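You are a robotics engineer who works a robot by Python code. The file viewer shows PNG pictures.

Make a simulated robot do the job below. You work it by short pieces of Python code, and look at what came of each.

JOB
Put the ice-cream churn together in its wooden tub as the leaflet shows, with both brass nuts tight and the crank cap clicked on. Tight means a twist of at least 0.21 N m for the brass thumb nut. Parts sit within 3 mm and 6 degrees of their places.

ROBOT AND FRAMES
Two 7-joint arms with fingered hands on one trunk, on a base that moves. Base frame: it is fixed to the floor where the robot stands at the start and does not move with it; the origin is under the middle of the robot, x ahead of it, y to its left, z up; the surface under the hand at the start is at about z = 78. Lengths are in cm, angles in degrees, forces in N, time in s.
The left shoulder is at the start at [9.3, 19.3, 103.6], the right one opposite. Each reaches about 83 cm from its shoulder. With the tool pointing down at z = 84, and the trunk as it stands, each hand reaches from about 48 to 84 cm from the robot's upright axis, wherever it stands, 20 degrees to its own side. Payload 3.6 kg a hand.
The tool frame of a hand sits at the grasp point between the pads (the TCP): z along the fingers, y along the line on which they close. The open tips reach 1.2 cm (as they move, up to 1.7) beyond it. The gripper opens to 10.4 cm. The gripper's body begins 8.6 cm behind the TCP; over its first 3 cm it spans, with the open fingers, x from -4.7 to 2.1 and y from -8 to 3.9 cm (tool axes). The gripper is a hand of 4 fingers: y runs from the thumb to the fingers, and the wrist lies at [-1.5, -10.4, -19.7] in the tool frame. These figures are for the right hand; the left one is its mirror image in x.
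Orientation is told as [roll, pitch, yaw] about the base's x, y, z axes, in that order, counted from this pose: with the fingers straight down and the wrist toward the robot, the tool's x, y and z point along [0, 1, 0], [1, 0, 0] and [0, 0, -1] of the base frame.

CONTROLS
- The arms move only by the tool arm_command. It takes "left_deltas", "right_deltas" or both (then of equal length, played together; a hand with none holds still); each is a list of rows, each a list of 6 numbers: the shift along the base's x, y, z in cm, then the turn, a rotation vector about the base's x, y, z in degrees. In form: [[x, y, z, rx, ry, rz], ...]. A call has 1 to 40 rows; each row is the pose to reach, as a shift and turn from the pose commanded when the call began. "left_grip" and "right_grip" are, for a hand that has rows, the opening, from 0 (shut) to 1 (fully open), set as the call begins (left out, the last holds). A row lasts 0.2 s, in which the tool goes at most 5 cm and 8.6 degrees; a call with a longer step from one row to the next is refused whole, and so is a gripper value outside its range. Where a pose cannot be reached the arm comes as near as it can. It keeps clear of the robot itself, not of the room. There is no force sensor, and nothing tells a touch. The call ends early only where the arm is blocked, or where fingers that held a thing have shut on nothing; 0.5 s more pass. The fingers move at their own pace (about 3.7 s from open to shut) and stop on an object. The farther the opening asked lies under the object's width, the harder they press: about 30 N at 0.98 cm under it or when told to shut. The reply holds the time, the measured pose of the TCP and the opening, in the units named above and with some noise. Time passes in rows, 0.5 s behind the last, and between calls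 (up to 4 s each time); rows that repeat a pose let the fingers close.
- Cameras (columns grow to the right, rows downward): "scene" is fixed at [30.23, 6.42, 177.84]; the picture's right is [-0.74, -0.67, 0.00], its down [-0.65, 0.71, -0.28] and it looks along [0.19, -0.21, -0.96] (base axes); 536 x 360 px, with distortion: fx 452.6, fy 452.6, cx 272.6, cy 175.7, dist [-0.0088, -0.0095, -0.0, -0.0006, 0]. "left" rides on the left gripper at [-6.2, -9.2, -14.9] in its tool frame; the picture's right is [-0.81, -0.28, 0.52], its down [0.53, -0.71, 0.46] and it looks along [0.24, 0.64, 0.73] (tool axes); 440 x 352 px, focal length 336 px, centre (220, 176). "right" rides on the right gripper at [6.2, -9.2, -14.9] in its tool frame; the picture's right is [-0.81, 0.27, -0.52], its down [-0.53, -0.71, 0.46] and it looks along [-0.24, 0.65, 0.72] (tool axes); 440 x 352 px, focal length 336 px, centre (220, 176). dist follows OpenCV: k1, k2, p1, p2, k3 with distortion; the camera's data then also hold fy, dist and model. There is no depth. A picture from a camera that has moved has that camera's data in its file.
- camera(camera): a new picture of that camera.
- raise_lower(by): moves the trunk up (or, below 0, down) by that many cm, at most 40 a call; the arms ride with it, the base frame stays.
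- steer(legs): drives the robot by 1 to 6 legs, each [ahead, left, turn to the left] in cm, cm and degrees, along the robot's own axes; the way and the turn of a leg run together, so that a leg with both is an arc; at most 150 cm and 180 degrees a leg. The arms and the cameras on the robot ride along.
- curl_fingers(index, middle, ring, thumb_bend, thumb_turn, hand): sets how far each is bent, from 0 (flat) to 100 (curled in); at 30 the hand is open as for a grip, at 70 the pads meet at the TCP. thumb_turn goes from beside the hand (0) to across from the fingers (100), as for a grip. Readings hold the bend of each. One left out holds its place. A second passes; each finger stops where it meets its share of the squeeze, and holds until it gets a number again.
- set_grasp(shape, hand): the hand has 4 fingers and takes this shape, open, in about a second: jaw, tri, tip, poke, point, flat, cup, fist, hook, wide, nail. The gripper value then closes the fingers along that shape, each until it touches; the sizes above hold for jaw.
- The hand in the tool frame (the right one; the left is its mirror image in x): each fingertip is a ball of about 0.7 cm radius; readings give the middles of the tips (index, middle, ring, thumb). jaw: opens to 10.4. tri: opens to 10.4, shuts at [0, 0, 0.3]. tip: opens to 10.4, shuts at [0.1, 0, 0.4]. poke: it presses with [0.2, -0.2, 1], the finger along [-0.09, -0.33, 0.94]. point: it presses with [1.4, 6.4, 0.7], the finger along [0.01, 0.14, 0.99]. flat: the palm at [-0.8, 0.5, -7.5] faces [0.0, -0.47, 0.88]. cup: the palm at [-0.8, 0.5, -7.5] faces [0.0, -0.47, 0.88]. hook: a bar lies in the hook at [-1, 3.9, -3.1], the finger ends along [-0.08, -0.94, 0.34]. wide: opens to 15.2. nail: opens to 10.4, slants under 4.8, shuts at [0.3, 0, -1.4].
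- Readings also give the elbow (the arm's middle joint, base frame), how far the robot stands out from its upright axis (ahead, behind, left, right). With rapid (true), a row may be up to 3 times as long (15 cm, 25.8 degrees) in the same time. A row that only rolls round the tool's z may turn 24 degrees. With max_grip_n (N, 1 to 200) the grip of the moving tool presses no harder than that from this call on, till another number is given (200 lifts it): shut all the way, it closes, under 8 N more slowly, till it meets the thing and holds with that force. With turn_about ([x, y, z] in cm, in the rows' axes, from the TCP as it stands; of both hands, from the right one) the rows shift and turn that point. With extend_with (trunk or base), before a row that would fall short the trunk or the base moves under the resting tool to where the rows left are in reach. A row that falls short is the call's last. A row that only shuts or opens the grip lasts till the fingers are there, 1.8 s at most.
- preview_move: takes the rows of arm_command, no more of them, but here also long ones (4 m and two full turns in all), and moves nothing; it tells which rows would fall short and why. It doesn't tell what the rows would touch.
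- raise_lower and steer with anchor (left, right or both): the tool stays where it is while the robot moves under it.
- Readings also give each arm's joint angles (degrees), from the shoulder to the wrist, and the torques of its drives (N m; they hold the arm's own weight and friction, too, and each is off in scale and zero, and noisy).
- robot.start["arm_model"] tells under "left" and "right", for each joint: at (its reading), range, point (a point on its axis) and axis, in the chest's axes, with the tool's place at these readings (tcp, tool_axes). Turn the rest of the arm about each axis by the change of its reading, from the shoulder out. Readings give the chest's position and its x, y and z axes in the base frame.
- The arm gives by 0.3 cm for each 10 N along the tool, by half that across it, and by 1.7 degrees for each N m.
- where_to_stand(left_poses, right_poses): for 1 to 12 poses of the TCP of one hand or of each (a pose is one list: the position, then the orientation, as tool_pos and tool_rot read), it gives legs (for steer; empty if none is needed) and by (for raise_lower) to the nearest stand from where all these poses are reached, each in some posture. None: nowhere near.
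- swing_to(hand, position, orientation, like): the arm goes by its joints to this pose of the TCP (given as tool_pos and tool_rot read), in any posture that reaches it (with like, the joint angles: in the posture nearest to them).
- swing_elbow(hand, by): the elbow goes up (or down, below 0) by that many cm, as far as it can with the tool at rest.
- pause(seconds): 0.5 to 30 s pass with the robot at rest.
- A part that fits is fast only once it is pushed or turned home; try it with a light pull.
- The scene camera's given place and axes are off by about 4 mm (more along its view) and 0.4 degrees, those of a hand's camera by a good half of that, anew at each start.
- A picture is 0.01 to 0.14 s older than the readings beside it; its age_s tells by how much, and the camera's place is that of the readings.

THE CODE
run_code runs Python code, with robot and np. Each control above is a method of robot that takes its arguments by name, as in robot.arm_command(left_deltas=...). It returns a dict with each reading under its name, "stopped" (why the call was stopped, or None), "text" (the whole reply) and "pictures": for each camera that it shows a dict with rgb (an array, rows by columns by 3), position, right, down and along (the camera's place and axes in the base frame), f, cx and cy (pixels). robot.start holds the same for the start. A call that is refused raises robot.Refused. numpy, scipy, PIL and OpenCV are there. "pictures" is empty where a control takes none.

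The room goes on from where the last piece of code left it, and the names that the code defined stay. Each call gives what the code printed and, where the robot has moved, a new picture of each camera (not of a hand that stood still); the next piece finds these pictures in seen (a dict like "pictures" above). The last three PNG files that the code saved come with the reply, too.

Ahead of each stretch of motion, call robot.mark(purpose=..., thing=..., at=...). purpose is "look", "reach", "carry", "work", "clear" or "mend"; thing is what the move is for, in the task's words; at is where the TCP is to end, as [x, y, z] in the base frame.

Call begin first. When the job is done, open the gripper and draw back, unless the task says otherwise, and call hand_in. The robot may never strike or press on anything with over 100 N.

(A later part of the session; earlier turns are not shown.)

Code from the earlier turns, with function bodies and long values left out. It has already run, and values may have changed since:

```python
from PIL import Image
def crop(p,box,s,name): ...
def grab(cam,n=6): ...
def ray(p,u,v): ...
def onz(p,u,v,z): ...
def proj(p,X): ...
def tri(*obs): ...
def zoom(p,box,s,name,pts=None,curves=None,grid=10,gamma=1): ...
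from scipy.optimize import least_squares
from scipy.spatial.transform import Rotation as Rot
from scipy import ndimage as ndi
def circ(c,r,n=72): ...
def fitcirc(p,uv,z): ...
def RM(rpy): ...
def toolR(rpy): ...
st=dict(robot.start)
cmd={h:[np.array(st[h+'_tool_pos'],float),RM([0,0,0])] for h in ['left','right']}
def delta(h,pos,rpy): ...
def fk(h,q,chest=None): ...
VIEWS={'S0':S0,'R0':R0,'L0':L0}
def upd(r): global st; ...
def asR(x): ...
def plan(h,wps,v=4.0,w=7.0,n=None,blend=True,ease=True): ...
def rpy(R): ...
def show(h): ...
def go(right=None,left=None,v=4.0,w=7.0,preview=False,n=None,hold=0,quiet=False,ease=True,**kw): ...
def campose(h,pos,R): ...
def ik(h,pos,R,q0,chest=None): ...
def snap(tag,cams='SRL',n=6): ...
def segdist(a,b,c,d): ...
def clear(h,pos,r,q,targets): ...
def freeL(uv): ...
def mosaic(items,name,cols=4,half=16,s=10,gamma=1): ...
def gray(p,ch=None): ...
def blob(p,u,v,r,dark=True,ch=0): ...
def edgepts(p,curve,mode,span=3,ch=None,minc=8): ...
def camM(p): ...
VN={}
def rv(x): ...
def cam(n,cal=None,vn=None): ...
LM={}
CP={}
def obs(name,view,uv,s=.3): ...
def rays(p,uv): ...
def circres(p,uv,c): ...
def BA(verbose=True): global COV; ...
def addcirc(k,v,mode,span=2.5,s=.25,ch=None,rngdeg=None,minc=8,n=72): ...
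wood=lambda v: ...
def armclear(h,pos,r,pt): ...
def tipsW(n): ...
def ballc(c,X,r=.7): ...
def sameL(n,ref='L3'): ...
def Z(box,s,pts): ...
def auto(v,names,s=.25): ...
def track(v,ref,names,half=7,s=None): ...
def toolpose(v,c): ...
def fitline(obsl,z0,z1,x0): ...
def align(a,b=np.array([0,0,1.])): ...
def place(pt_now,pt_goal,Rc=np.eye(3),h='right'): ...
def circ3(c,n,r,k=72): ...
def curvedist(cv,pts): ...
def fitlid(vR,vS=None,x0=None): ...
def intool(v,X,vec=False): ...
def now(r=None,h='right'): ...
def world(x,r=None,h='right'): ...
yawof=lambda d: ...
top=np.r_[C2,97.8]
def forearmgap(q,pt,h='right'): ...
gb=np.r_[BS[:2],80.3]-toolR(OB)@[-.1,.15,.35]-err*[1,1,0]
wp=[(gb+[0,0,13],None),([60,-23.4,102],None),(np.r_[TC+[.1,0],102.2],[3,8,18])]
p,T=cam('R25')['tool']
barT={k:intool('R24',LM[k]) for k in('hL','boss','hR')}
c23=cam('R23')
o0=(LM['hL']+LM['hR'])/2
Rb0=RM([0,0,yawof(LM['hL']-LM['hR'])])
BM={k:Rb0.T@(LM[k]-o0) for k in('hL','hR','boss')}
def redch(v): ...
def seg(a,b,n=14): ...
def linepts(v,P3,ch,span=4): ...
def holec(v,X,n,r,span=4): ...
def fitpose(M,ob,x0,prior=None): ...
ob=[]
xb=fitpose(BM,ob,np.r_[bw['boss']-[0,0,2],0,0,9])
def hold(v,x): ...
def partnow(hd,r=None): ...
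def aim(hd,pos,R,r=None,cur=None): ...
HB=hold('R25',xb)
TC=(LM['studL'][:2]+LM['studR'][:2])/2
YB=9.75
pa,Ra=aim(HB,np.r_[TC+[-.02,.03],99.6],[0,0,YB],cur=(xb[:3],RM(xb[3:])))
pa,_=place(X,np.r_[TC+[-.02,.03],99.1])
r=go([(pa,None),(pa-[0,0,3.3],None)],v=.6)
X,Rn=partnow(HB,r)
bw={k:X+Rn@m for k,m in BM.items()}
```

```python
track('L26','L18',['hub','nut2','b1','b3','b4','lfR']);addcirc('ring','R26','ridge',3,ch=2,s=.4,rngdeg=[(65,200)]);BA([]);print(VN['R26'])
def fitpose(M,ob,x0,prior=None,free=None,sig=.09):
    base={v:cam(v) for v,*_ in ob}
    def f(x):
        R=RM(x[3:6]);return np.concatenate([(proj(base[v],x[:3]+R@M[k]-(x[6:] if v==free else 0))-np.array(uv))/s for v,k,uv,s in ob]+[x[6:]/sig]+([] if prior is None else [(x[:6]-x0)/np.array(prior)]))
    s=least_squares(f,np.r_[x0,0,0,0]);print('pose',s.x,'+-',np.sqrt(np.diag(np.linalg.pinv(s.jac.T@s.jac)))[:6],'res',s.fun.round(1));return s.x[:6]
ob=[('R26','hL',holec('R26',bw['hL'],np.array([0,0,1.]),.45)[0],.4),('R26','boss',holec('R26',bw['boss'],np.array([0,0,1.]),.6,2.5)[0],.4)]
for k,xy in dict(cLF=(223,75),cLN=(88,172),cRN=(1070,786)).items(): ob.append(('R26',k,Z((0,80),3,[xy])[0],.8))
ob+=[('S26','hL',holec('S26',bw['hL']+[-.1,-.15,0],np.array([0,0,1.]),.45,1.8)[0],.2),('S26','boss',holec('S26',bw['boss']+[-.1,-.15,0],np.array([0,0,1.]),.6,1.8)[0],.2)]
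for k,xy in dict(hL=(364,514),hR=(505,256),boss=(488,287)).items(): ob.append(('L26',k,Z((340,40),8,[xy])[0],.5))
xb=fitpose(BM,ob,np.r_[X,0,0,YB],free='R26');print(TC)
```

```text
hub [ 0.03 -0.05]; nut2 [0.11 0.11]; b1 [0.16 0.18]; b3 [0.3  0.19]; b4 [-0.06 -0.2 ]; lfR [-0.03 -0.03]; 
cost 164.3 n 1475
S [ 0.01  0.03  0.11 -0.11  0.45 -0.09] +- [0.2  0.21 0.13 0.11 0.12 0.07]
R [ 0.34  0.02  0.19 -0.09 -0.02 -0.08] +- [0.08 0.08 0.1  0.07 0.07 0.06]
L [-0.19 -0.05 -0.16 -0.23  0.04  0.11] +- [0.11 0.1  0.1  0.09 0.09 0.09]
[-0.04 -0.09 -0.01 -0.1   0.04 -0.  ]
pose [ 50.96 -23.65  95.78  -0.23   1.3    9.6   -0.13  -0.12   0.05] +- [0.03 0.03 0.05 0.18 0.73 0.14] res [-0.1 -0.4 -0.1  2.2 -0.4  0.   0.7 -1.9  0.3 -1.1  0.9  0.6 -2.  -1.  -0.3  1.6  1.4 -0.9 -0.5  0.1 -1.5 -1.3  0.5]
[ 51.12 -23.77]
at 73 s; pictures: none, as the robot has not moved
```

```python
import types
cs=BA.__code__
def patch(code):
    return code.replace(co_consts=tuple(patch(c) if isinstance(c,types.CodeType) else ((.08,.08,.08,.1,.1,.1) if c==(.045,.045,.045,.09,.09,.09) else c) for c in code.co_consts))
BA.__code__=patch(cs)
BA(['studL','studR','ring','c2']);print(VN['R26'],VN['R23'])
ob[1]=('R26','boss',Z((0,80),3,[(688,483)])[0],.6)
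ob[5]=('S26','hL',Z((245,55),8,[(173,801)])[0],.2);ob[6]=('S26','boss',Z((245,55),8,[(400,440)])[0],.2)
xb=fitpose(BM,ob,np.r_[X,0,0,YB],free='R26');TC=(LM['studL'][:2]+LM['studR'][:2])/2;print(TC,yawof(LM['studL']-LM['studR']))
for n in sorted([k for k in VN if k[0]=='R'],key=lambda s:int(s[1:])): print(n,'ba-cmd',cam(n)['tool'][0]-VIEWS[n]['cmd'][0],'ba-read',VN[n][:3])
```

```text
cost 143.0 n 1475
S [ 0.02  0.05  0.11 -0.09  0.44 -0.09] +- [0.21 0.21 0.16 0.12 0.12 0.08]
R [ 0.32  0.01  0.2  -0.05 -0.01 -0.07] +- [0.1  0.11 0.12 0.09 0.09 0.08]
L [-0.19 -0.04 -0.15 -0.22  0.04  0.1 ] +- [0.12 0.11 0.12 0.1  0.1  0.1 ]
studL [ 49.35 -13.85  93.95] +- [0.11 0.1  0.13] {'R0': [0.2, 0.1], 'R1': [-0.2, -0.2], 'L3': [0.5, -1.0], 'R6': [-0.1, 0.1], 'R8': [0.0, 0.0], 'R18': [0.1, -0.2]}
studR [ 52.74 -33.6   93.96] +- [0.12 0.11 0.13] {'S4': [0.1, 0.1], 'L3': [0.4, -1.2], 'R6': [-0.0, 0.0], 'R8': [-0.2, -0.2], 'R12': [-0.1, -0.0]}
ring [ 51.03 -23.71  80.48   4.74] +- [0.12 0.1  0.18 0.02] {'S1': (53, 0.13), 'R0': (53, 0.11), 'R1': (50, 0.06), 'R6': (24, 0.09), 'R26': (24, 0.16)}
c2 [ 50.96 -23.6   89.18   4.05] +- [0.12 0.1  0.13 0.01] {'R8': (43, 0.07), 'L8': (45, 0.15), 'S9': (63, 0.2), 'R12': (21, 0.09), 'R18': (32, 0.1), 'R19': (45, 0.11)}
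[-0.06 -0.13 -0.02 -0.06  0.03 -0.  ] [ 0.05 -0.    0.04 -0.02 -0.01 -0.02]
pose [ 51.04 -23.68  95.77   0.37  -0.22   9.75   0.    -0.02   0.03] +- [0.03 0.03 0.05 0.2  0.81 0.14] res [ 0.1  0.5 -0.2  0.5 -0.3 -0.6  0.4 -1.   0.2 -0.1  0.6 -0.  -0.4  0.3 -0.2  0.2  0.1 -0.3 -0.6 -0.2  0.  -0.2  0.4]
[ 51.04 -23.73] 9.74795870207668
R0 ba-cmd [-0.02 -0.    0.02] ba-read [ 0.03 -0.02  0.01]
R1 ba-cmd [ 0.04  0.06 -0.07] ba-read [-0.01  0.02  0.02]
R2 ba-cmd [-0.1   0.07  0.08] ba-read [ 0.   -0.08  0.04]
R3 ba-cmd [-0.01 -0.11  0.  ] ba-read [-0.02 -0.04  0.  ]
R4 ba-cmd [-0.07  0.14 -0.06] ba-read [ 0.03  0.05 -0.01]
R6 ba-cmd [-0.11 -0.06 -0.17] ba-read [0.01 0.08 0.01]
R8 ba-cmd [-0.23 -0.18 -0.01] ba-read [ 0.01  0.05 -0.08]
R9 ba-cmd [-0.07  0.02 -0.07] ba-read [-0.    0.01  0.  ]
R12 ba-cmd [-0.14  0.01 -0.1 ] ba-read [-0.02  0.07 -0.02]
R16 ba-cmd [-0.06  0.   -0.22] ba-read [-0.02 -0.   -0.03]
R18 ba-cmd [-0.08  0.01 -0.18] ba-read [ 0.05 -0.02  0.02]
R19 ba-cmd [-0.04 -0.12 -0.16] ba-read [-0.02  0.02 -0.04]
R21 ba-cmd [ 0.05 -0.05 -0.04] ba-read [-0.01  0.01 -0.  ]
R23 ba-cmd [-0.18  0.1   0.14] ba-read [ 0.05 -0.    0.04]
R26 ba-cmd [0.04 0.06 0.  ] ba-read [-0.06 -0.13 -0.02]
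at 73 s; pictures: none, as the robot has not moved
```

```python
p=cmd['right'][0]+[0,-.05,0]
r=go([(p-[0,0,.3],None),(p-[0,0,3.2],None)],v=.4)
snap('27')
bw={k:np.r_[TC,92.65]+RM([0,0,YB])@m for k,m in BM.items()}
zoom(R27,(0,80,380,352),3,'a.png',grid=0,pts=proj(cam('R27'),list(bw.values())+[LM['studL'],LM['studR']]))
zoom(L27,(340,50,440,150),8,'b.png',pts=proj(cam('L26'),list(bw.values())),grid=0)
```

```text
right cmd [ 50.95 -23.7   94.21] [ 2.06  4.18 20.32] | read [50.99, -23.63, 94.32] [2.0, 3.9, 20.5] open 1.99 bend [64.0, 63.0, 100.0, 59.0, 100.0]
   q [114.2, 69.5, -75.3, 116.2, -102.3, 67.6, -151.6] tau [11.06, 2.16, 7.89, -0.13, -0.05, -0.22, -0.01] tips [[0.92, 1.44, 0.42], [-0.95, 1.62, 0.39], [-2.48, -0.4, -6.51], [0.06, -2.02, 0.29]]
["right joints allow a turn about the tool's z of: [330.0, -10.0]"]
at 76 s; pictures: scene, right, a.png, b.png
```

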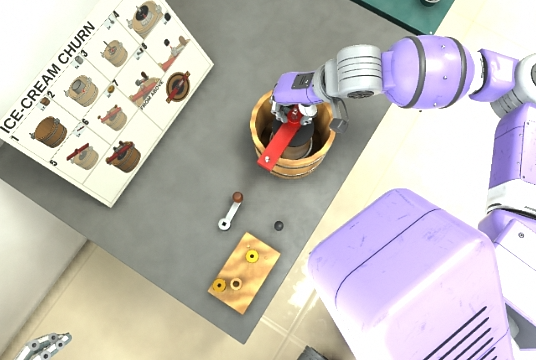

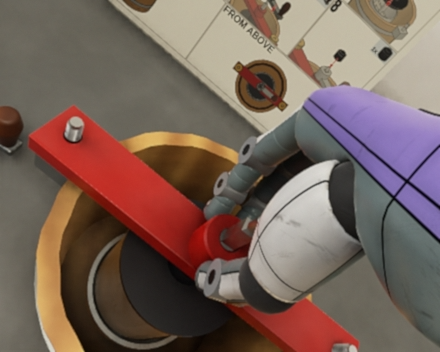

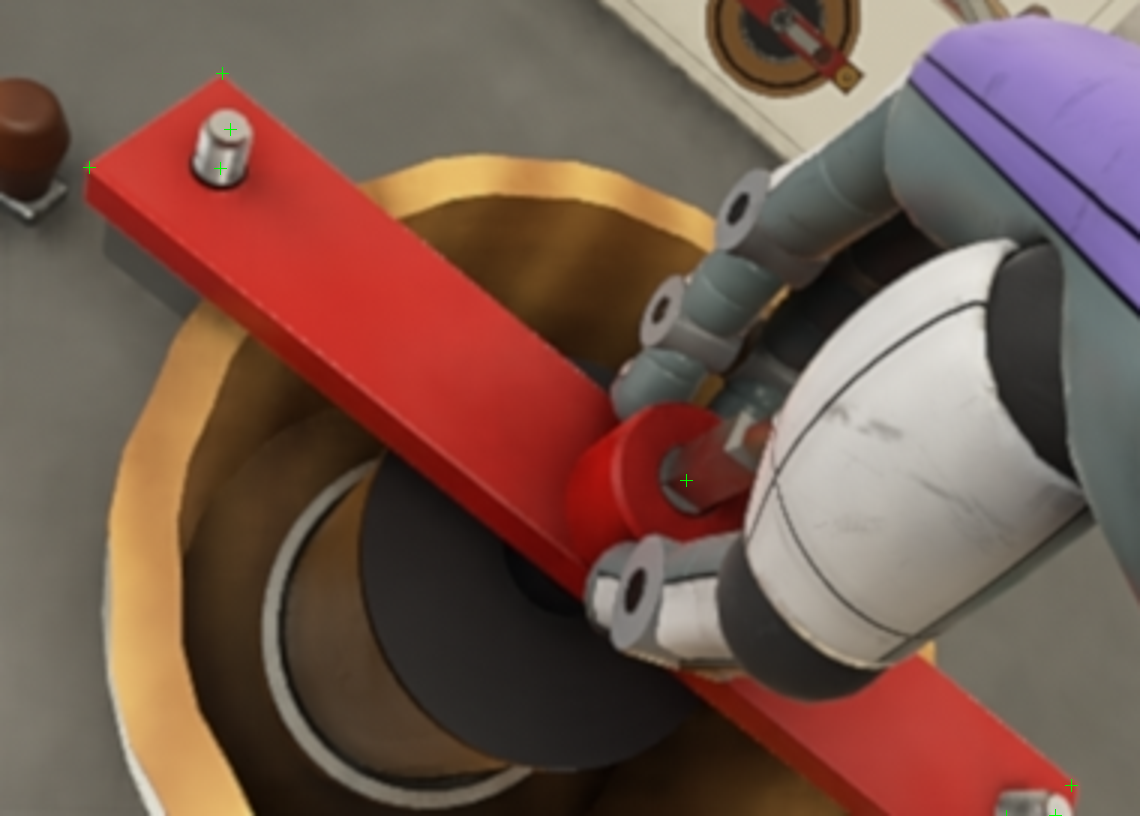

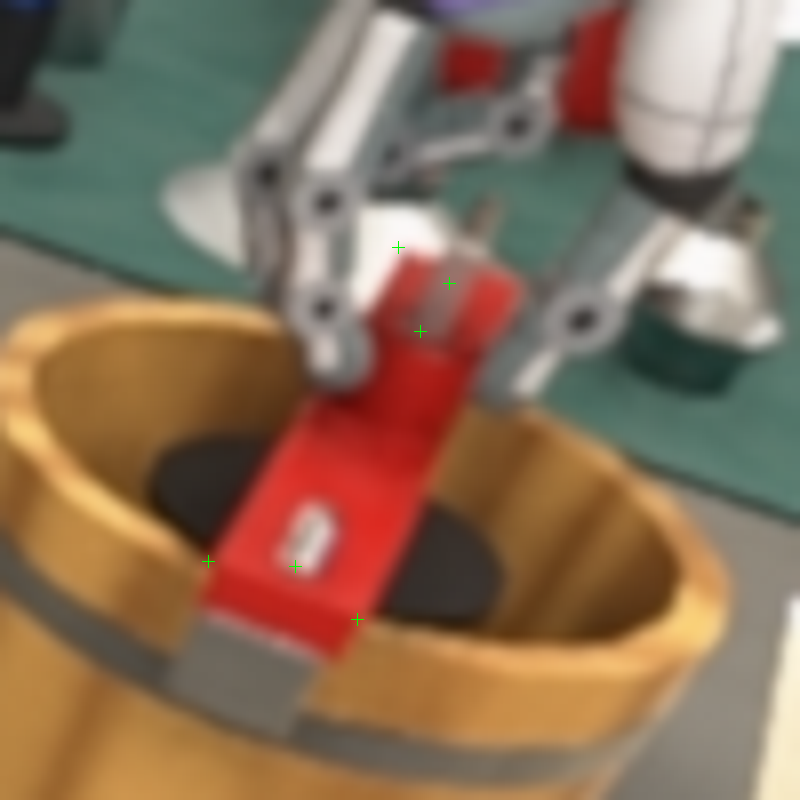

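```python
N1=LM['nut1'].copy();N2=LM['nut2'].copy();print(N1,N2,LM['b1'],LM['b4'])
print('pegs',onz(cam('S1'),247.7,245.5,79.6),onz(cam('S1'),265.3,257.5,79.6))
p=cmd['right'][0]+[0,0,.1]
ON=[0,0,-5]
wp=[(p+[0,0,6.5],None),([46,-12,99.5],[0,0,8]),(N1+[1,-2,11],ON),(N1+[0,0,4],None)]
r=go(wp+[(N1,None)],preview=True)
q,e=ik('right',N1,ON,st['right_joint angles']);print(q,forearmgap(q,top),forearmgap(q,LM['studL']),min(forearmgap(q,x) for x in circ(CP['rim'][:3],8.9,24)))
if r['text'].startswith('every'):
    robot.mark(purpose='clear',thing='red cross bar',at=[51,-23.7,101])
    go([(p,None)],right_grip=.42,quiet=True)
    robot.mark(purpose='reach',thing='first brass thumb nut',at=N1.round(1).tolist())
    go(wp,v=3)
    snap('28')
    zoom(R28,(110,190,270,340),7,'a.png',curves=[proj(cam('R28'),circ(N1-[0,0,d],1.4)) for d in(0,1.4)],grid=0)
    zoom(L28,(300,200,400,300),9,'b.png',curves=[proj(cam('L26'),circ(N-[0,0,d],1.4)) for d in(0,1.4) for N in(N1,N2)],grid=0)
```

```text
[39.9   1.24 80.54] [40.85 10.28 80.52] [44.66 -1.95 78.96] [42.16 12.87 79.06]
pegs [42.12  0.16 79.6 ] [37.57 -0.51 79.6 ]
15 rows: every row is in reach
[  91.83   20.8   -88.06  128.57 -154.61  109.91  -80.13] 11.955662801078656 12.23658389168222 4.564768861266666
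["right joints allow a turn about the tool's z of: [340.0, -10.0]"]
right cmd [39.9   1.24 84.54] [ 0.  0. -5.] | read [39.9, 1.47, 84.47] [0.3, 0.0, -5.0] open 4.29 bend [53.0, 54.0, 95.0, 54.0, 100.0]
   q [119.4, 18.2, -103.9, 131.1, -133.6, 98.9, -60.6] tau [11.98, 0.56, 6.01, 0.86, -0.69, 0.31, 0.05] tips [[0.88, 2.92, 0.4], [-0.91, 2.92, 0.28], [-2.48, -0.79, -5.48], [0.01, -3.02, 0.26]]
["right joints allow a turn about the tool's z of: [270.0, -80.0]"]
at 80 s; pictures: scene, right, a.png, b.png
```

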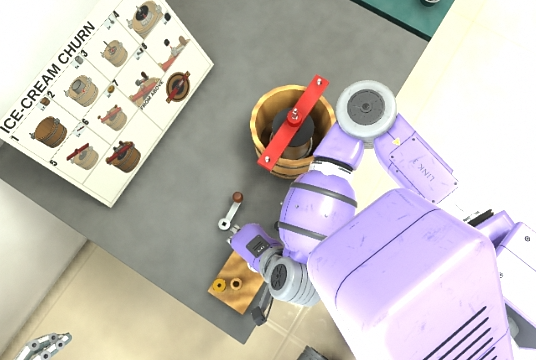

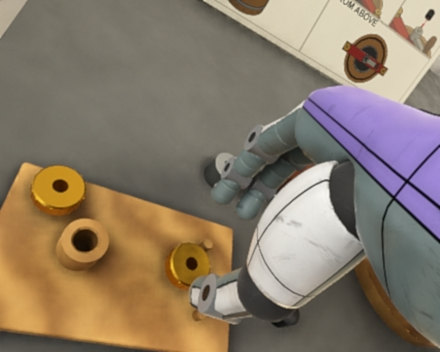

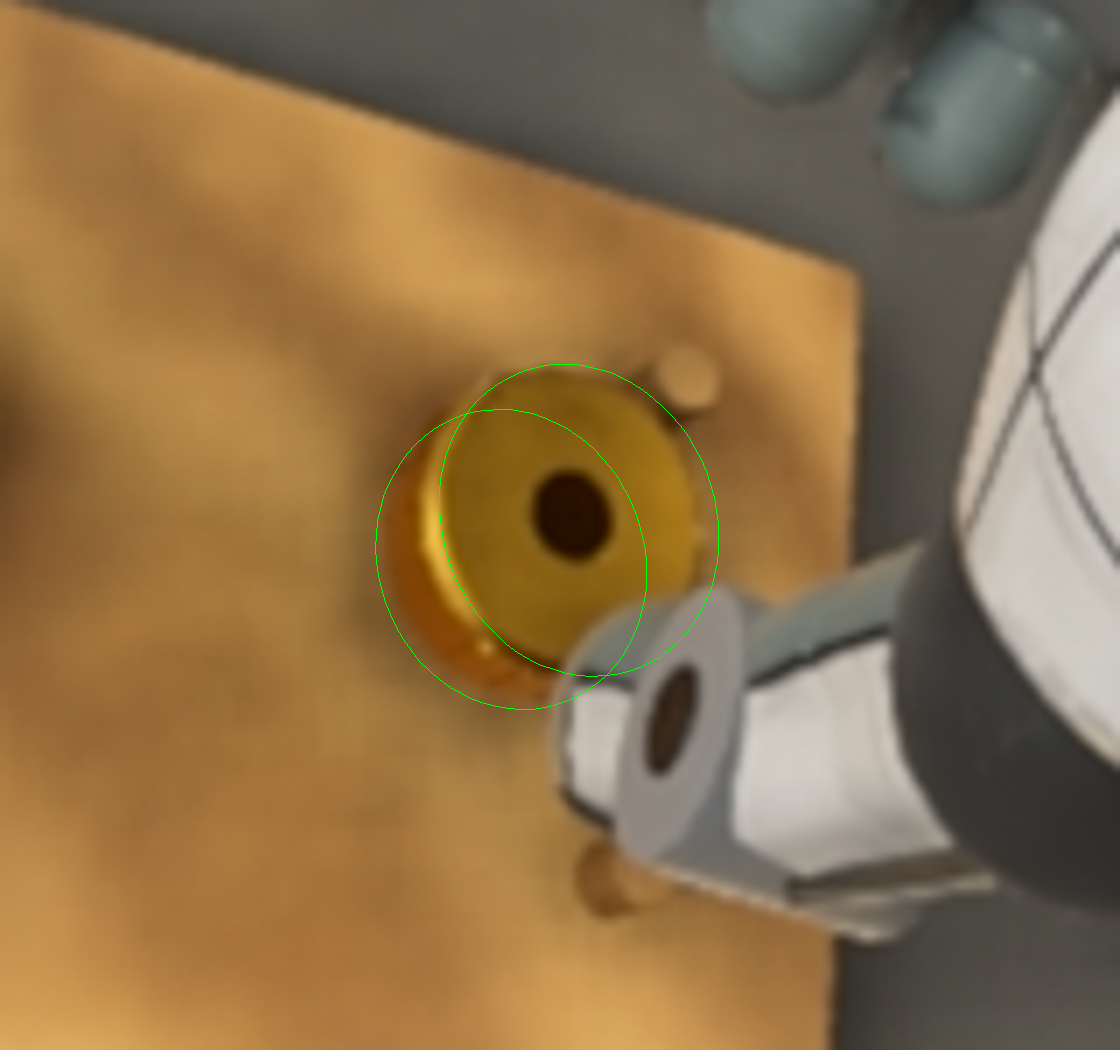

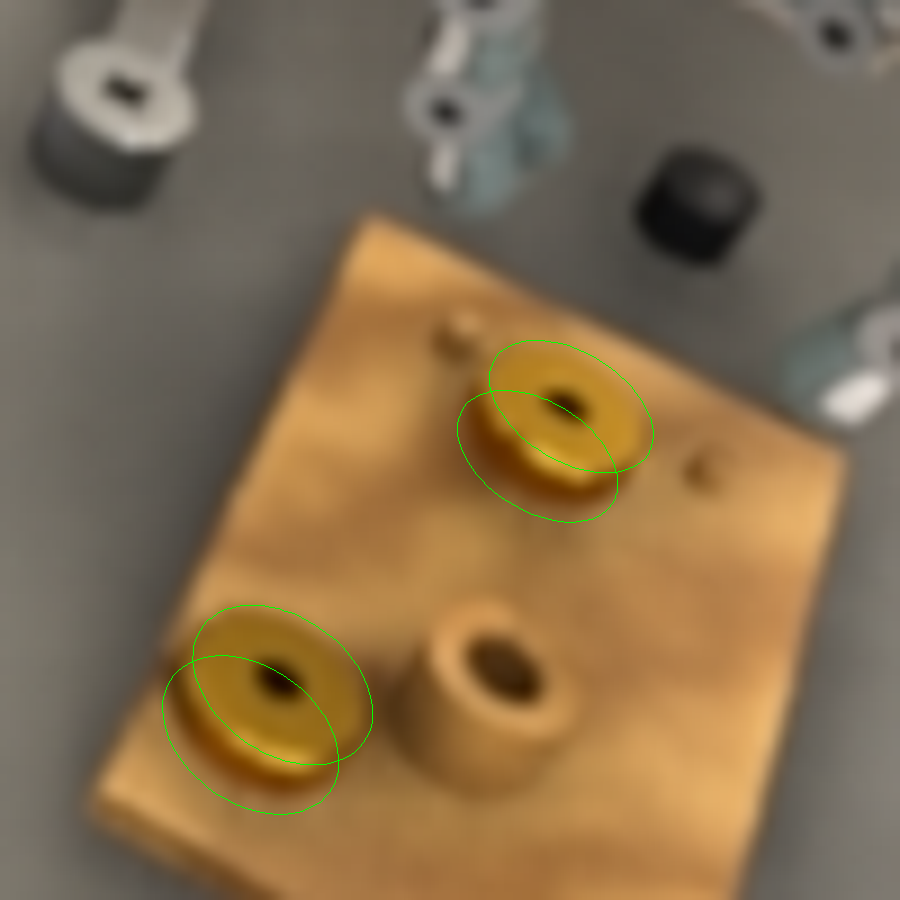

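```python
auto('R28',['nut1','nut2']);BA(['nut1','nut2'])
N1=LM['nut1'].copy();c=cam('R28')
pg=[tri((c,*Z((110,190),7,[a])[0]),(cam('S1'),*b),(cam('L26'),*Z((300,200),9,[l])[0])) for a,b,l in(((688,377),(247.7,245.5),(468,322)),((647,872),(265.3,257.5),(712,458)))];print(pg)
for y in(-35,-25,10,15,20,25,30,40):
    R=RM([0,0,y]);print(y,[round(min(np.linalg.norm((N1+R@[s*d,x,0]-g_[0])[:2]) for d in np.linspace(a,2.8,8) for g_ in pg),2) for s,x,a in((1,.9,1.85),(1,-.9,1.85),(-1,0,2.1))])
err=c['tool'][0]-cmd['right'][0];print(err)
zoom(R28,(20,150,120,280),8,'a.png',curves=[proj(c,circ(LM['nut2']-[0,0,d],1.45)) for d in(0.1,1.0)],grid=0)
```

```text
R28 nut1 [-1.67  0.05]; R28 nut2 [-0.23  0.36]; 
cost 146.6 n 1485
S [ 0.02  0.06  0.08 -0.07  0.43 -0.09] +- [0.21 0.21 0.15 0.12 0.12 0.08]
R [ 0.31  0.02  0.16 -0.04 -0.01 -0.08] +- [0.1  0.1  0.11 0.09 0.09 0.08]
L [-0.18 -0.04 -0.17 -0.19  0.03  0.13] +- [0.12 0.11 0.12 0.1  0.1  0.1 ]
nut1 [39.92  1.24 80.52] +- [0.1  0.1  0.11] {'S1': [0.1, 0.0], 'L3': [0.2, 0.0], 'L6': [-0.3, 0.1], 'L8': [-0.3, 0.1], 'R9': [-0.2, 0.1], 'R28': [0.2, -0.0]}
nut2 [40.89 10.26 80.5 ] +- [0.1  0.09 0.11] {'S1': [-0.0, -0.0], 'L3': [0.0, -0.1], 'L6': [0.1, -0.0], 'L8': [0.1, 0.0], 'L12': [-0.0, -0.0], 'L18': [-0.1, -0.0], 'L23': [-0.1, -0.1], 'L26': [-0.0, -0.1], 'R28': [-0.1, 0.0]}
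[(array([42.08,  0.18, 79.87]), [0.0444093698824366, 0.02732437095753107, 0.029149548517378]), (array([37.59, -0.58, 79.72]), [0.10827540668954064, 0.07412341371960116, 0.07180962509092496])]
-35 [np.float64(0.53), np.float64(1.27), np.float64(3.09)]
-25 [np.float64(0.95), np.float64(0.85), np.float64(2.74)]
10 [np.float64(2.33), np.float64(0.53), np.float64(1.39)]
15 [np.float64(2.49), np.float64(0.69), np.float64(1.16)]
20 [np.float64(2.65), np.float64(0.86), np.float64(0.91)]
25 [np.float64(2.8), np.float64(1.04), np.float64(0.67)]
30 [np.float64(2.95), np.float64(1.22), np.float64(0.43)]
40 [np.float64(3.23), np.float64(1.58), np.float64(0.19)]
[0.01 0.14 0.02]
at 80 s; pictures: a.png
```

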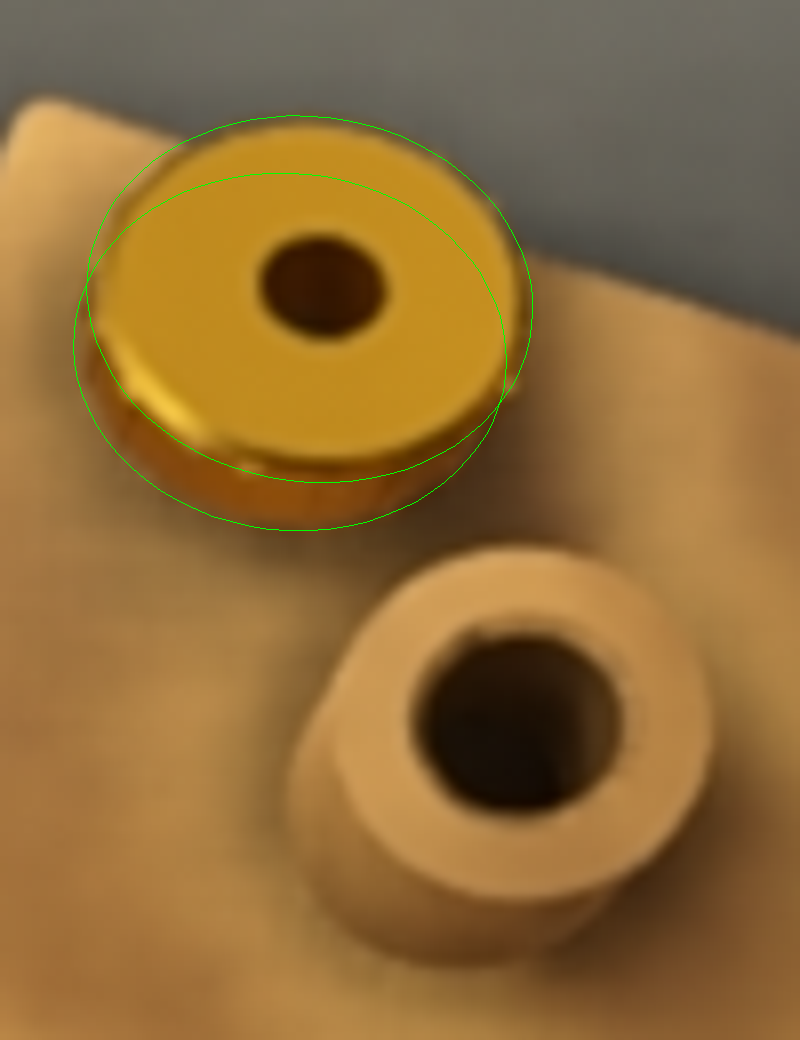

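```python
ON=[0,0,21.5]
gn=np.r_[N1[:2],80.38]-toolR(ON)@[-.05,.12,0]-err*[1,.6,0]
r=go([(gn+[0,0,1.5],ON),(gn,None)],v=1.2,w=6,right_grip=.36)
print(now(r)[0]+toolR(ON)@[-.05,.12,0]-N1)
go([(None,None)],right_grip=0.0,max_grip_n=14)
snap('29')
zoom(R29,(130,160,300,320),6,'a.png',curves=[proj(cam('R29'),circ(N1-[0,0,d],rr)) for d,rr in((0,.4),(0.1,1.4),(1,1.4))],grid=0)
zoom(L29,(310,190,410,290),8,'b.png',curves=[proj(cam('L26'),circ(N1,1.4))],grid=0)
```

```text
right cmd [39.78  1.16 80.38] [ 0.   0.  21.5] | read [39.58, 1.26, 80.32] [-0.3, 0.2, 21.2] open 3.62 bend [55.0, 55.0, 95.0, 56.0, 100.0]
   q [118.6, 26.2, -113.0, 132.4, -147.1, 76.6, -82.0] tau [11.92, 0.0, 5.78, 0.28, -0.56, 0.37, -0.01] tips [[0.7, 2.5, 0.4], [-0.92, 2.62, 0.42], [-2.48, -0.79, -5.48], [0.0, -2.65, 0.33]]
["right joints allow a turn about the tool's z of: [300.0, -60.0]"]
[-0.16 -0.03 -0.11]
right cmd [39.78  1.16 80.38] [ 0.   0.  21.5] | read [39.61, 1.26, 80.31] [-0.3, 0.0, 21.7] open 1.85 bend [65.0, 63.0, 99.0, 62.0, 100.0]
   q [118.7, 26.4, -113.1, 132.4, -147.2, 76.2, -82.4] tau [12.26, 0.18, 6.4, 1.02, -0.66, 0.23, 0.01] tips [[0.94, 1.29, 0.35], [-0.89, 1.67, 0.39], [-2.54, -0.67, -6.12], [-0.01, -1.97, 0.34]]
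["right joints allow a turn about the tool's z of: [300.0, -60.0]"]
at 84 s; pictures: scene, right, a.png, b.png
```

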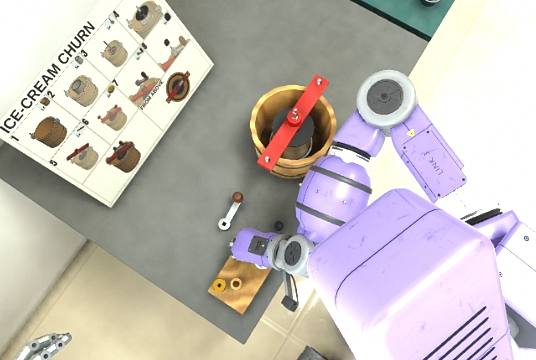

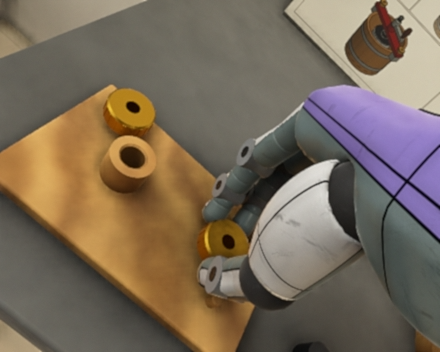

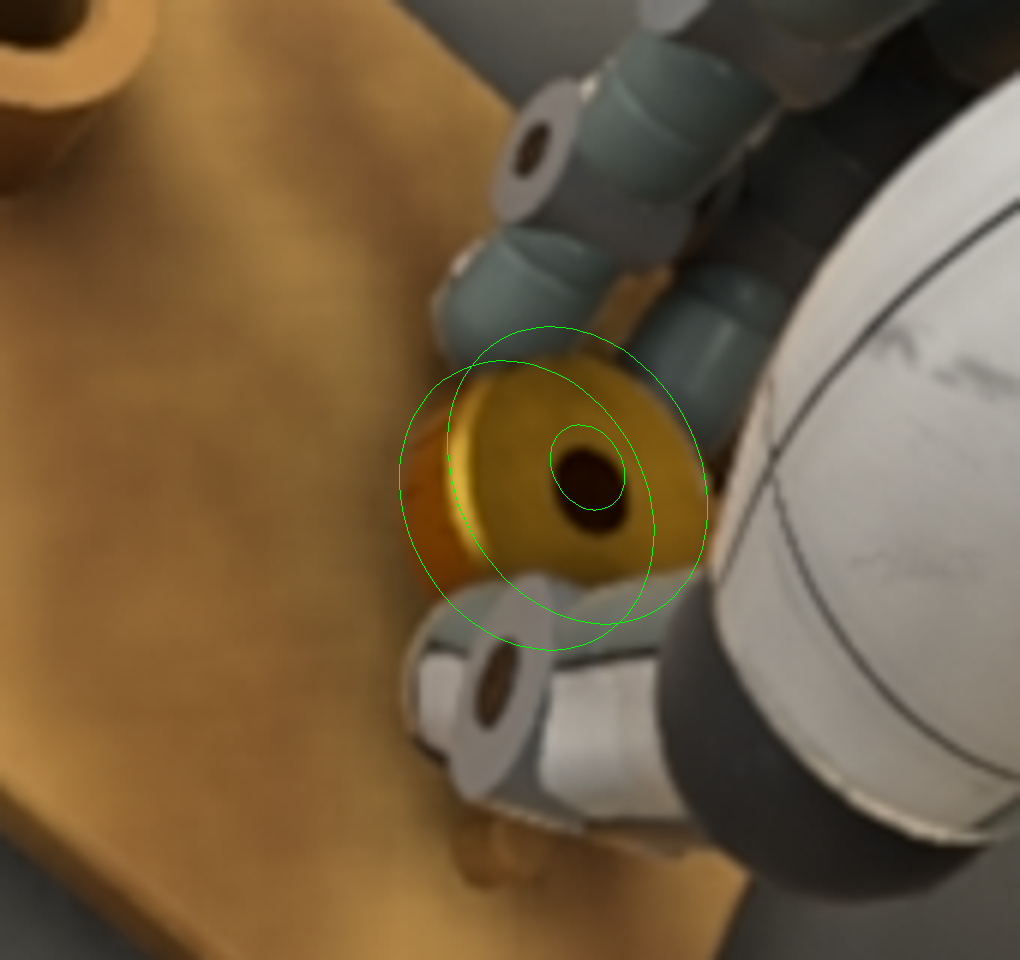

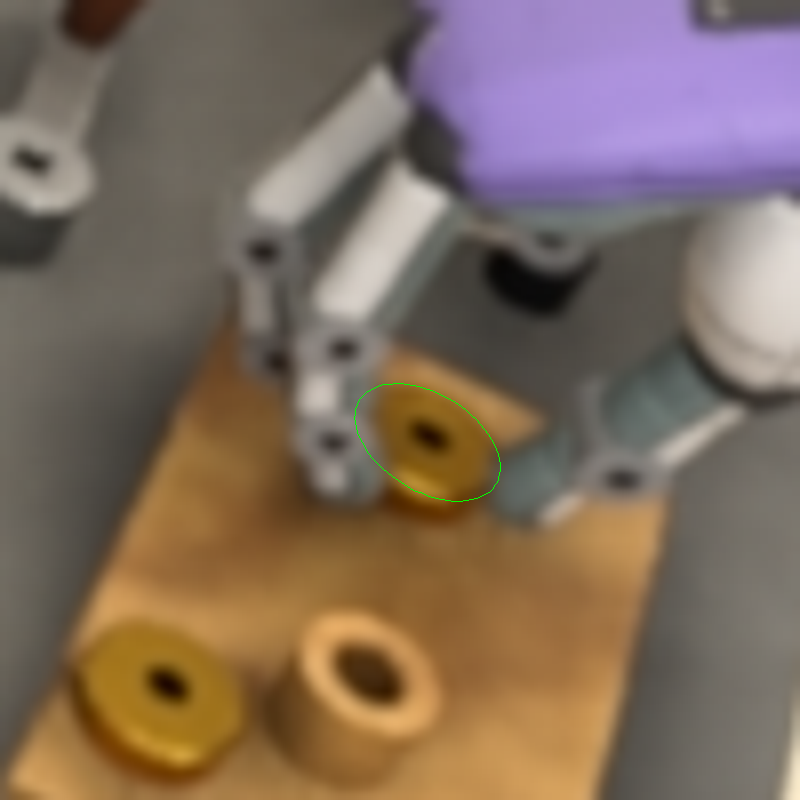

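```python
SL=LM['studL'].copy();SR=LM['studR'].copy()
hov=np.r_[SL[:2],96.6]
for y0 in(45,35):
    wp=[(gn+[0,0,7],None),([44,-5,97.5],[0,0,30]),(hov+[-.5,1,1.5],[0,0,y0]),(hov,None)]
    rows,_=plan('right',wp,5,8,ease=False)
    rows+=[delta('right',np.r_[SL[:2],94.8],[0,0,y]) for y in np.arange(y0,y0-301,-15)]
    print(y0,len(rows),robot.preview_move(right_deltas=rows)['text'][:400])
q=np.array(st['right_joint angles'])
for y in np.arange(35,-200,-25):
    q,e=ik('right',np.r_[SL[:2],94.8],[0,0,y],q);print(y,q.round(),round(e,2),fk('right',q)[2][3],clear('right',np.r_[SL[:2],94.8],[0,0,y],q,[SL]))
```

```text
45 28 right hand would fall short: row 22, 23, 24, 25, 26, 27, 28 (row 22: joint 7 at its end (1 is at the shoulder); short by 0.1 cm and 145.0 degrees; another posture of the arm reaches the last pose; with extend_with the robot looks for a place from which the rows are in reach)
right fingertips at the last pose, as now bent (base frame): [[48.0, -12.8, 94.4], [49.8, -11.9, 94.4], [51.9, -13.8, 100.9]
35 28 right hand would fall short: row 21, 22, 23, 24, 25, 26, 27, 28 (row 21: joint 7 at its end (1 is at the shoulder); short by 0.1 cm and 150.0 degrees; another posture of the arm reaches the last pose; with extend_with the robot looks for a place from which the rows are in reach)
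right fingertips at the last pose, as now bent (base frame): [[48.2, -12.6, 94.4], [50.1, -12.0, 94.4], [51.9, -14.3, 10
35 [ 132.   61.  -96.  123. -103.   57. -148.] 0.0 [ 25.5  -45.08 114.41] [np.float64(9.2)]
10 [ 133.   56.  -96.  128. -117.   72. -113.] 0.0 [ 27.48 -43.55 114.88] [np.float64(9.2)]
-15 [ 133.   48.  -97.  128. -120.   90.  -85.] 0.0 [ 30.75 -40.35 115.75] [np.float64(9.2)]
-40 [ 133.   38.  -97.  122. -114.  105.  -61.] 0.0 [ 33.75 -36.41 116.22] [np.float64(9.2)]
-65 [ 133.   31.  -97.  112. -104.  115.  -39.] 0.0 [ 35.75 -32.8  116.56] [np.float64(9.2)]
-90 [ 138.   24. -105.  100.  -88.  115.  -19.] 0.0 [ 36.54 -29.66 118.97] [np.float64(9.2)]
-115 [ 139.   21. -109.   88.  -74.  115.   -2.] 0.0 [ 36.99 -27.69 119.64] [np.float64(9.2)]
-140 [ 138.   20. -111.   78.  -62.  115.   15.] 0.0 [ 37.28 -27.23 119.07] [np.float64(9.0)]
-165 [ 137.   22. -111.   71.  -52.  112.   33.] 0.0 [ 37.16 -28.21 118.39] [np.float64(8.4)]
-190 [ 137.   26. -112.   71.  -43.  105.   52.] 0.0 [ 36.38 -30.64 118.12] [np.float64(7.2)]
at 84 s; pictures: scene
```

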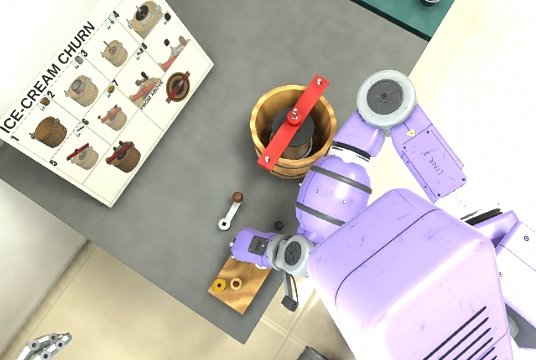

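```python
hov=np.r_[SL[:2],96.4]
robot.mark(purpose='carry',thing='first brass thumb nut',at=[49.4,-13.9,95])
go([(gn+[0,0,7],None),([44,-5,97.5],[0,0,32]),(hov+[-.5,1,1.5],[0,0,43]),(hov,None)],v=2.8)
snap('30')
nT=np.array([-.2,.1,-.22]);Nn=world(nT);print(Nn)
zoom(R30,(130,160,300,320),6,'a.png',curves=[proj(cam('R30'),circ(Nn-[0,0,d],rr)) for d,rr in((0,.4),(0.1,1.4),(1,1.4))],grid=0)
zoom(L30,(350,80,410,140),14,'b.png',curves=[proj(cam('L26'),circ(Nn,1.4))],pts=proj(cam('L26'),[SL]),grid=0)
zoom(S30,(245,130,295,180),16,'c.png',curves=[proj(cam('S30'),circ(Nn,rr)) for rr in(.4,1.4)],grid=0)
```

```text
right cmd [ 49.37 -13.86  96.4 ] [ 0.  0. 43.] | read [49.32, -13.72, 96.34] [0.0, -0.1, 42.8] open 1.79 bend [65.0, 63.0, 100.0, 61.0, 100.0]
   q [138.6, 60.5, -101.8, 120.1, -93.3, 53.0, -160.1] tau [12.15, -1.07, 7.71, -1.8, -0.07, -0.46, -0.05] tips [[0.94, 1.29, 0.35], [-0.89, 1.67, 0.39], [-2.57, -0.57, -6.66], [-0.01, -1.97, 0.34]]
["right joints allow a turn about the tool's z of: [340.0, 0.0]"]
[ 49.54 -13.83  96.52]
at 87 s; pictures: scene, right, a.png, b.png, c.png
```

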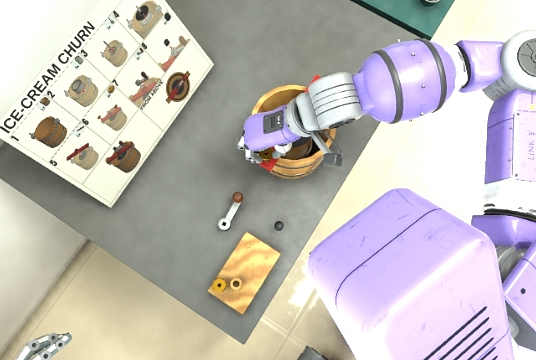

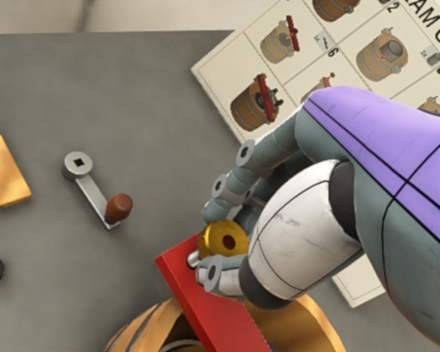

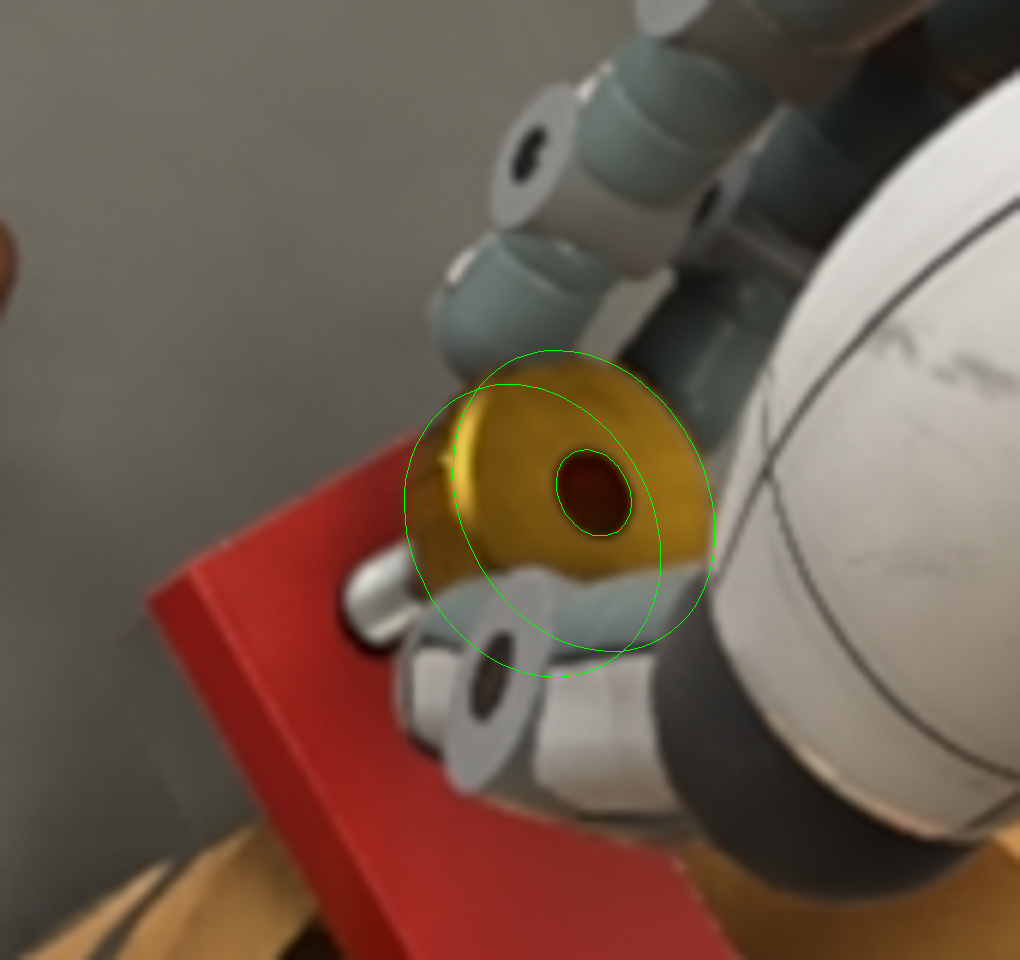

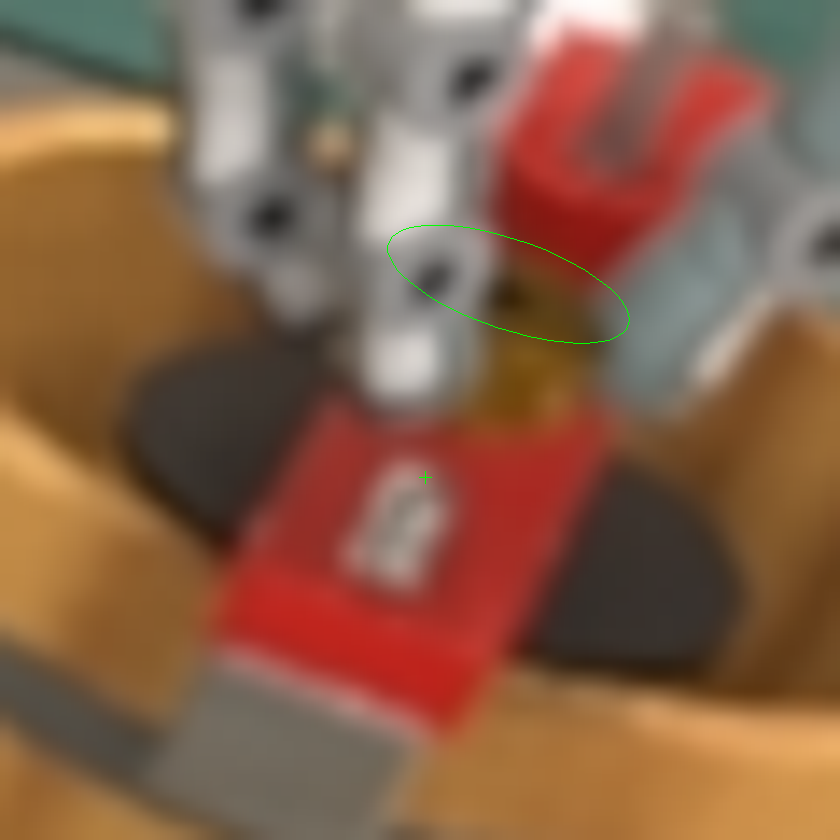

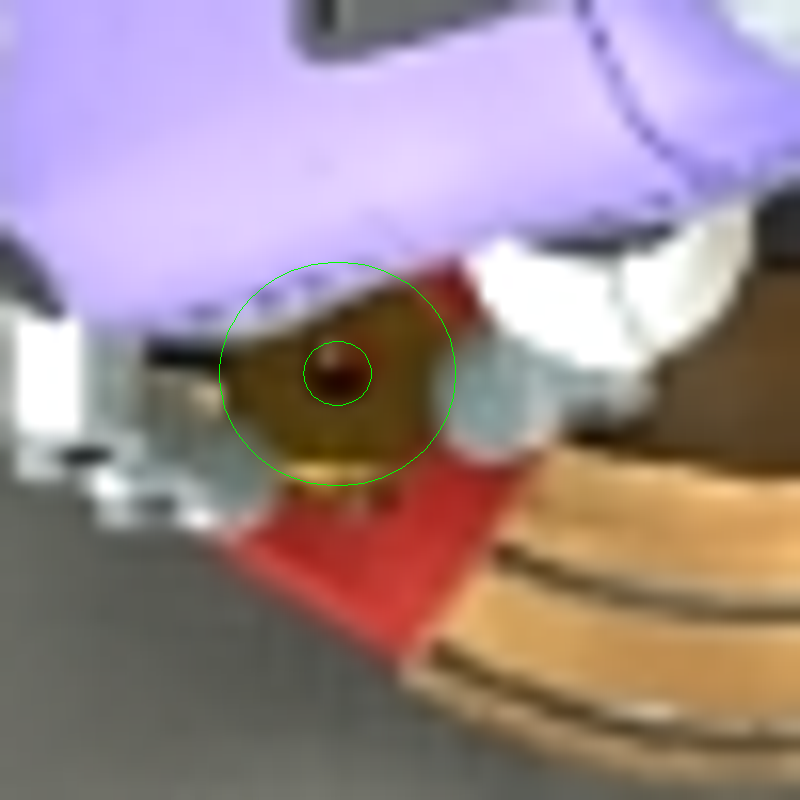

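```python
def jac(h,q):
    p0,R0_,_=fk(h,q);J=[]
    for i in range(7):
        d=np.array(q,float);d[i]+=.1;p,R,_=fk(h,d);J.append(np.r_[(p-p0)/100,Rot.from_matrix(R@R0_.T).as_rotvec()]/np.radians(.1))
    return np.array(J)
def fz(ref,h='right'):
    J=jac(h,st[h+'_joint angles']);d=np.array(st[h+'_joint torques'])-ref;w=1/np.array([.6,.6,.45,.45,.09,.09,.05])**2
    return round(float(-(J[:,2]*d*w).sum()/(J[:,2]**2*w).sum()),1)
tau0=np.array(st['right_joint torques'])
p=cmd['right'][0]+[-.17,-.03,0]
r=go([(p-[0,0,.6],None),(p-[0,0,1.5],None)],v=.3)
snap('31');Nn=world(nT,r);print(Nn,'Fz',fz(tau0))
def nutviews(t,S):
    Nn=world(nT)
    zoom(VIEWS['R'+t],(150,170,290,310),6,'a.png',curves=[proj(cam('R'+t),circ(Nn-[0,0,d],rr)) for d,rr in((0,.4),(0.1,1.4))],grid=0,gamma=.8)
    u,v=proj(cam('L26'),S).astype(int);a=zoom(VIEWS['L'+t],(u-25,v-28,u+25,v+22),12,None,pts=proj(cam('L26'),[S,S+[0,0,1]]),grid=0,gamma=.8)
    u,v=proj(cam('S1'),S).astype(int);b=zoom(VIEWS['S'+t],(u-25,v-25,u+25,v+25),12,None,curves=[proj(cam('S1'),circ(np.r_[S[:2],Nn[2]],1.4))],grid=0,gamma=.8)
    M=Image.new('RGB',(1204,600));M.paste(a,(0,0));M.paste(b,(604,0));M.save('b.png')
nutviews('31',SL)
```

```text
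right cmd [ 49.2  -13.89  94.9 ] [ 0.  0. 43.] | read [49.02, -13.75, 94.97] [0.0, -0.1, 42.8] open 1.79 bend [65.0, 63.0, 100.0, 61.0, 100.0]
   q [137.0, 60.8, -102.4, 120.9, -95.8, 51.8, -159.0] tau [11.52, -1.65, 7.56, -1.72, -0.4, -0.61, -0.02] tips [[0.94, 1.29, 0.35], [-0.96, 1.57, 0.39], [-2.57, -0.57, -6.66], [0.09, -1.9, 0.29]]
["right joints allow a turn about the tool's z of: [350.0, 0.0]"]
[ 49.24 -13.77  95.11] Fz -0.6
at 89 s; pictures: scene, right, a.png, b.png
```

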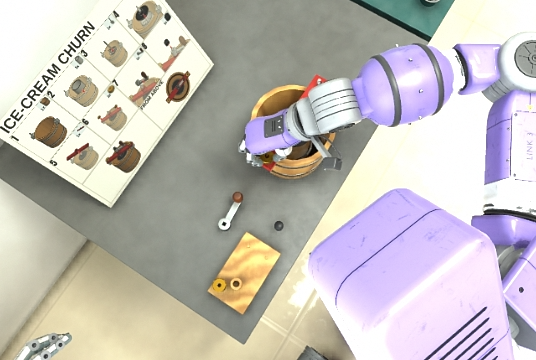

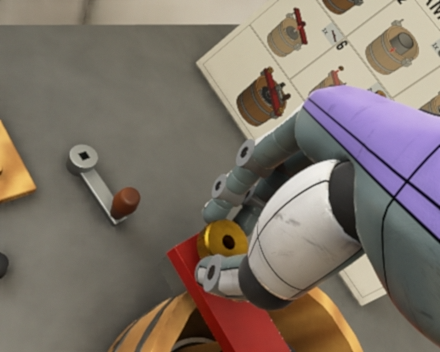

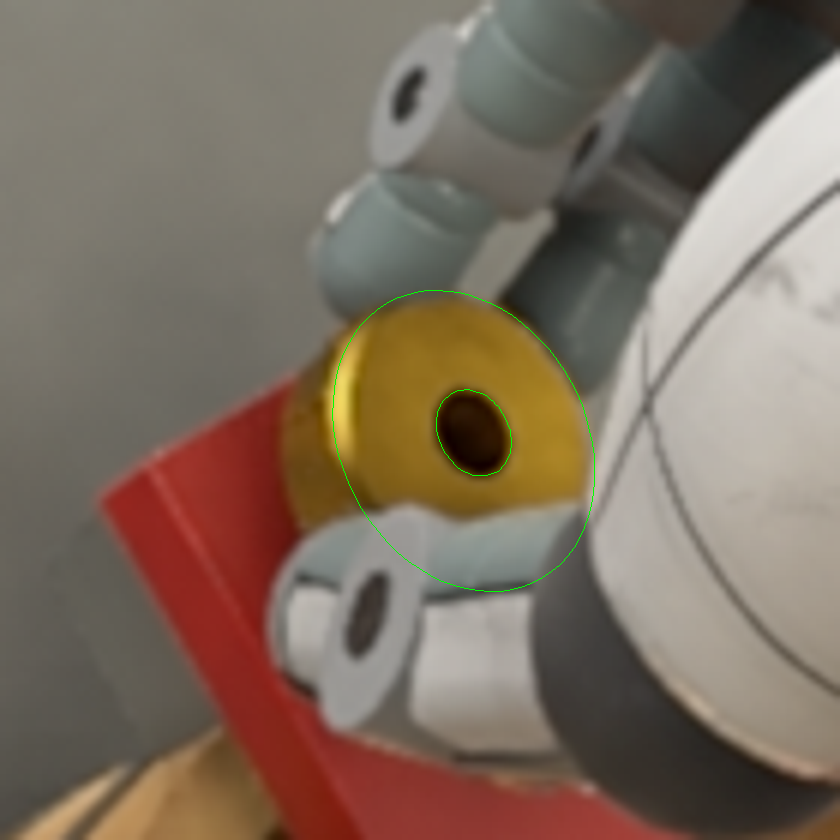

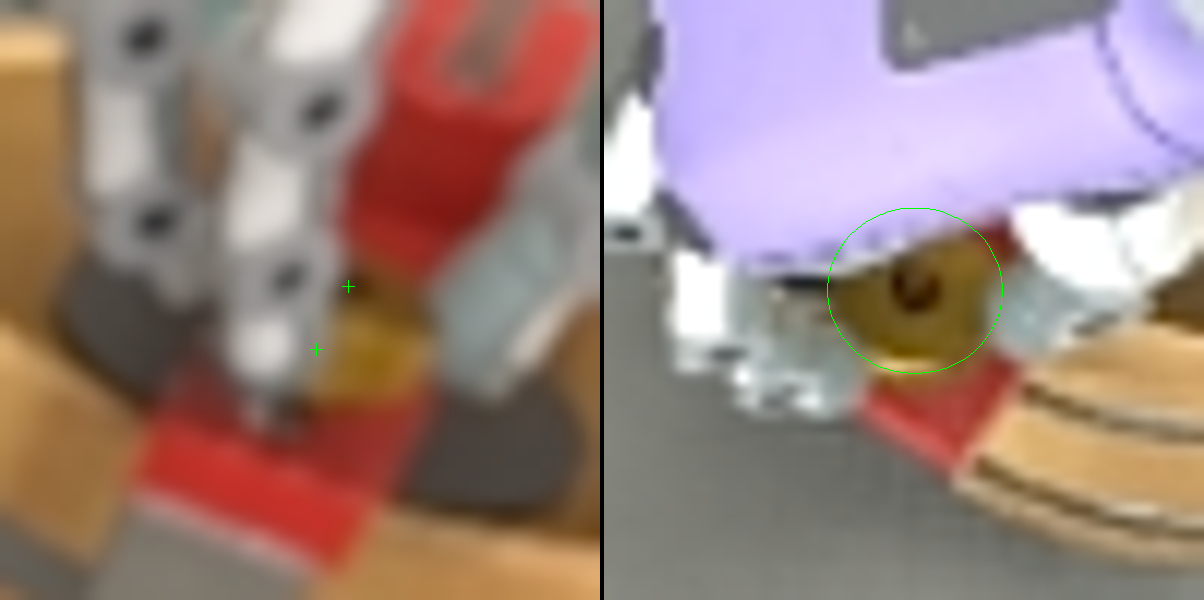

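```python
tau0=np.array(st['right_joint torques'])
r=go([(cmd['right'][0]+[.02,0,-.5],None)],v=.25)
snap('32');Nn=world(nT,r);print(Nn,'Fz',fz(tau0));nutviews('32',SL)
```

```text
right cmd [ 49.22 -13.89  94.4 ] [ 0.  0. 43.] | read [49.04, -13.51, 94.44] [0.0, -0.2, 42.8] open 1.78 bend [64.0, 63.0, 100.0, 61.0, 100.0]
   q [136.5, 60.9, -102.6, 121.0, -96.3, 51.4, -158.9] tau [10.83, -0.02, 6.64, -2.12, -0.78, -0.23, -0.09] tips [[0.88, 1.33, 0.49], [-0.96, 1.57, 0.39], [-2.45, -0.44, -6.63], [0.09, -1.9, 0.29]]
["right joints allow a turn about the tool's z of: [350.0, 0.0]"]
[ 49.24 -13.73  94.69] Fz 2.6
at 90 s; pictures: scene, right, a.png, b.png
```

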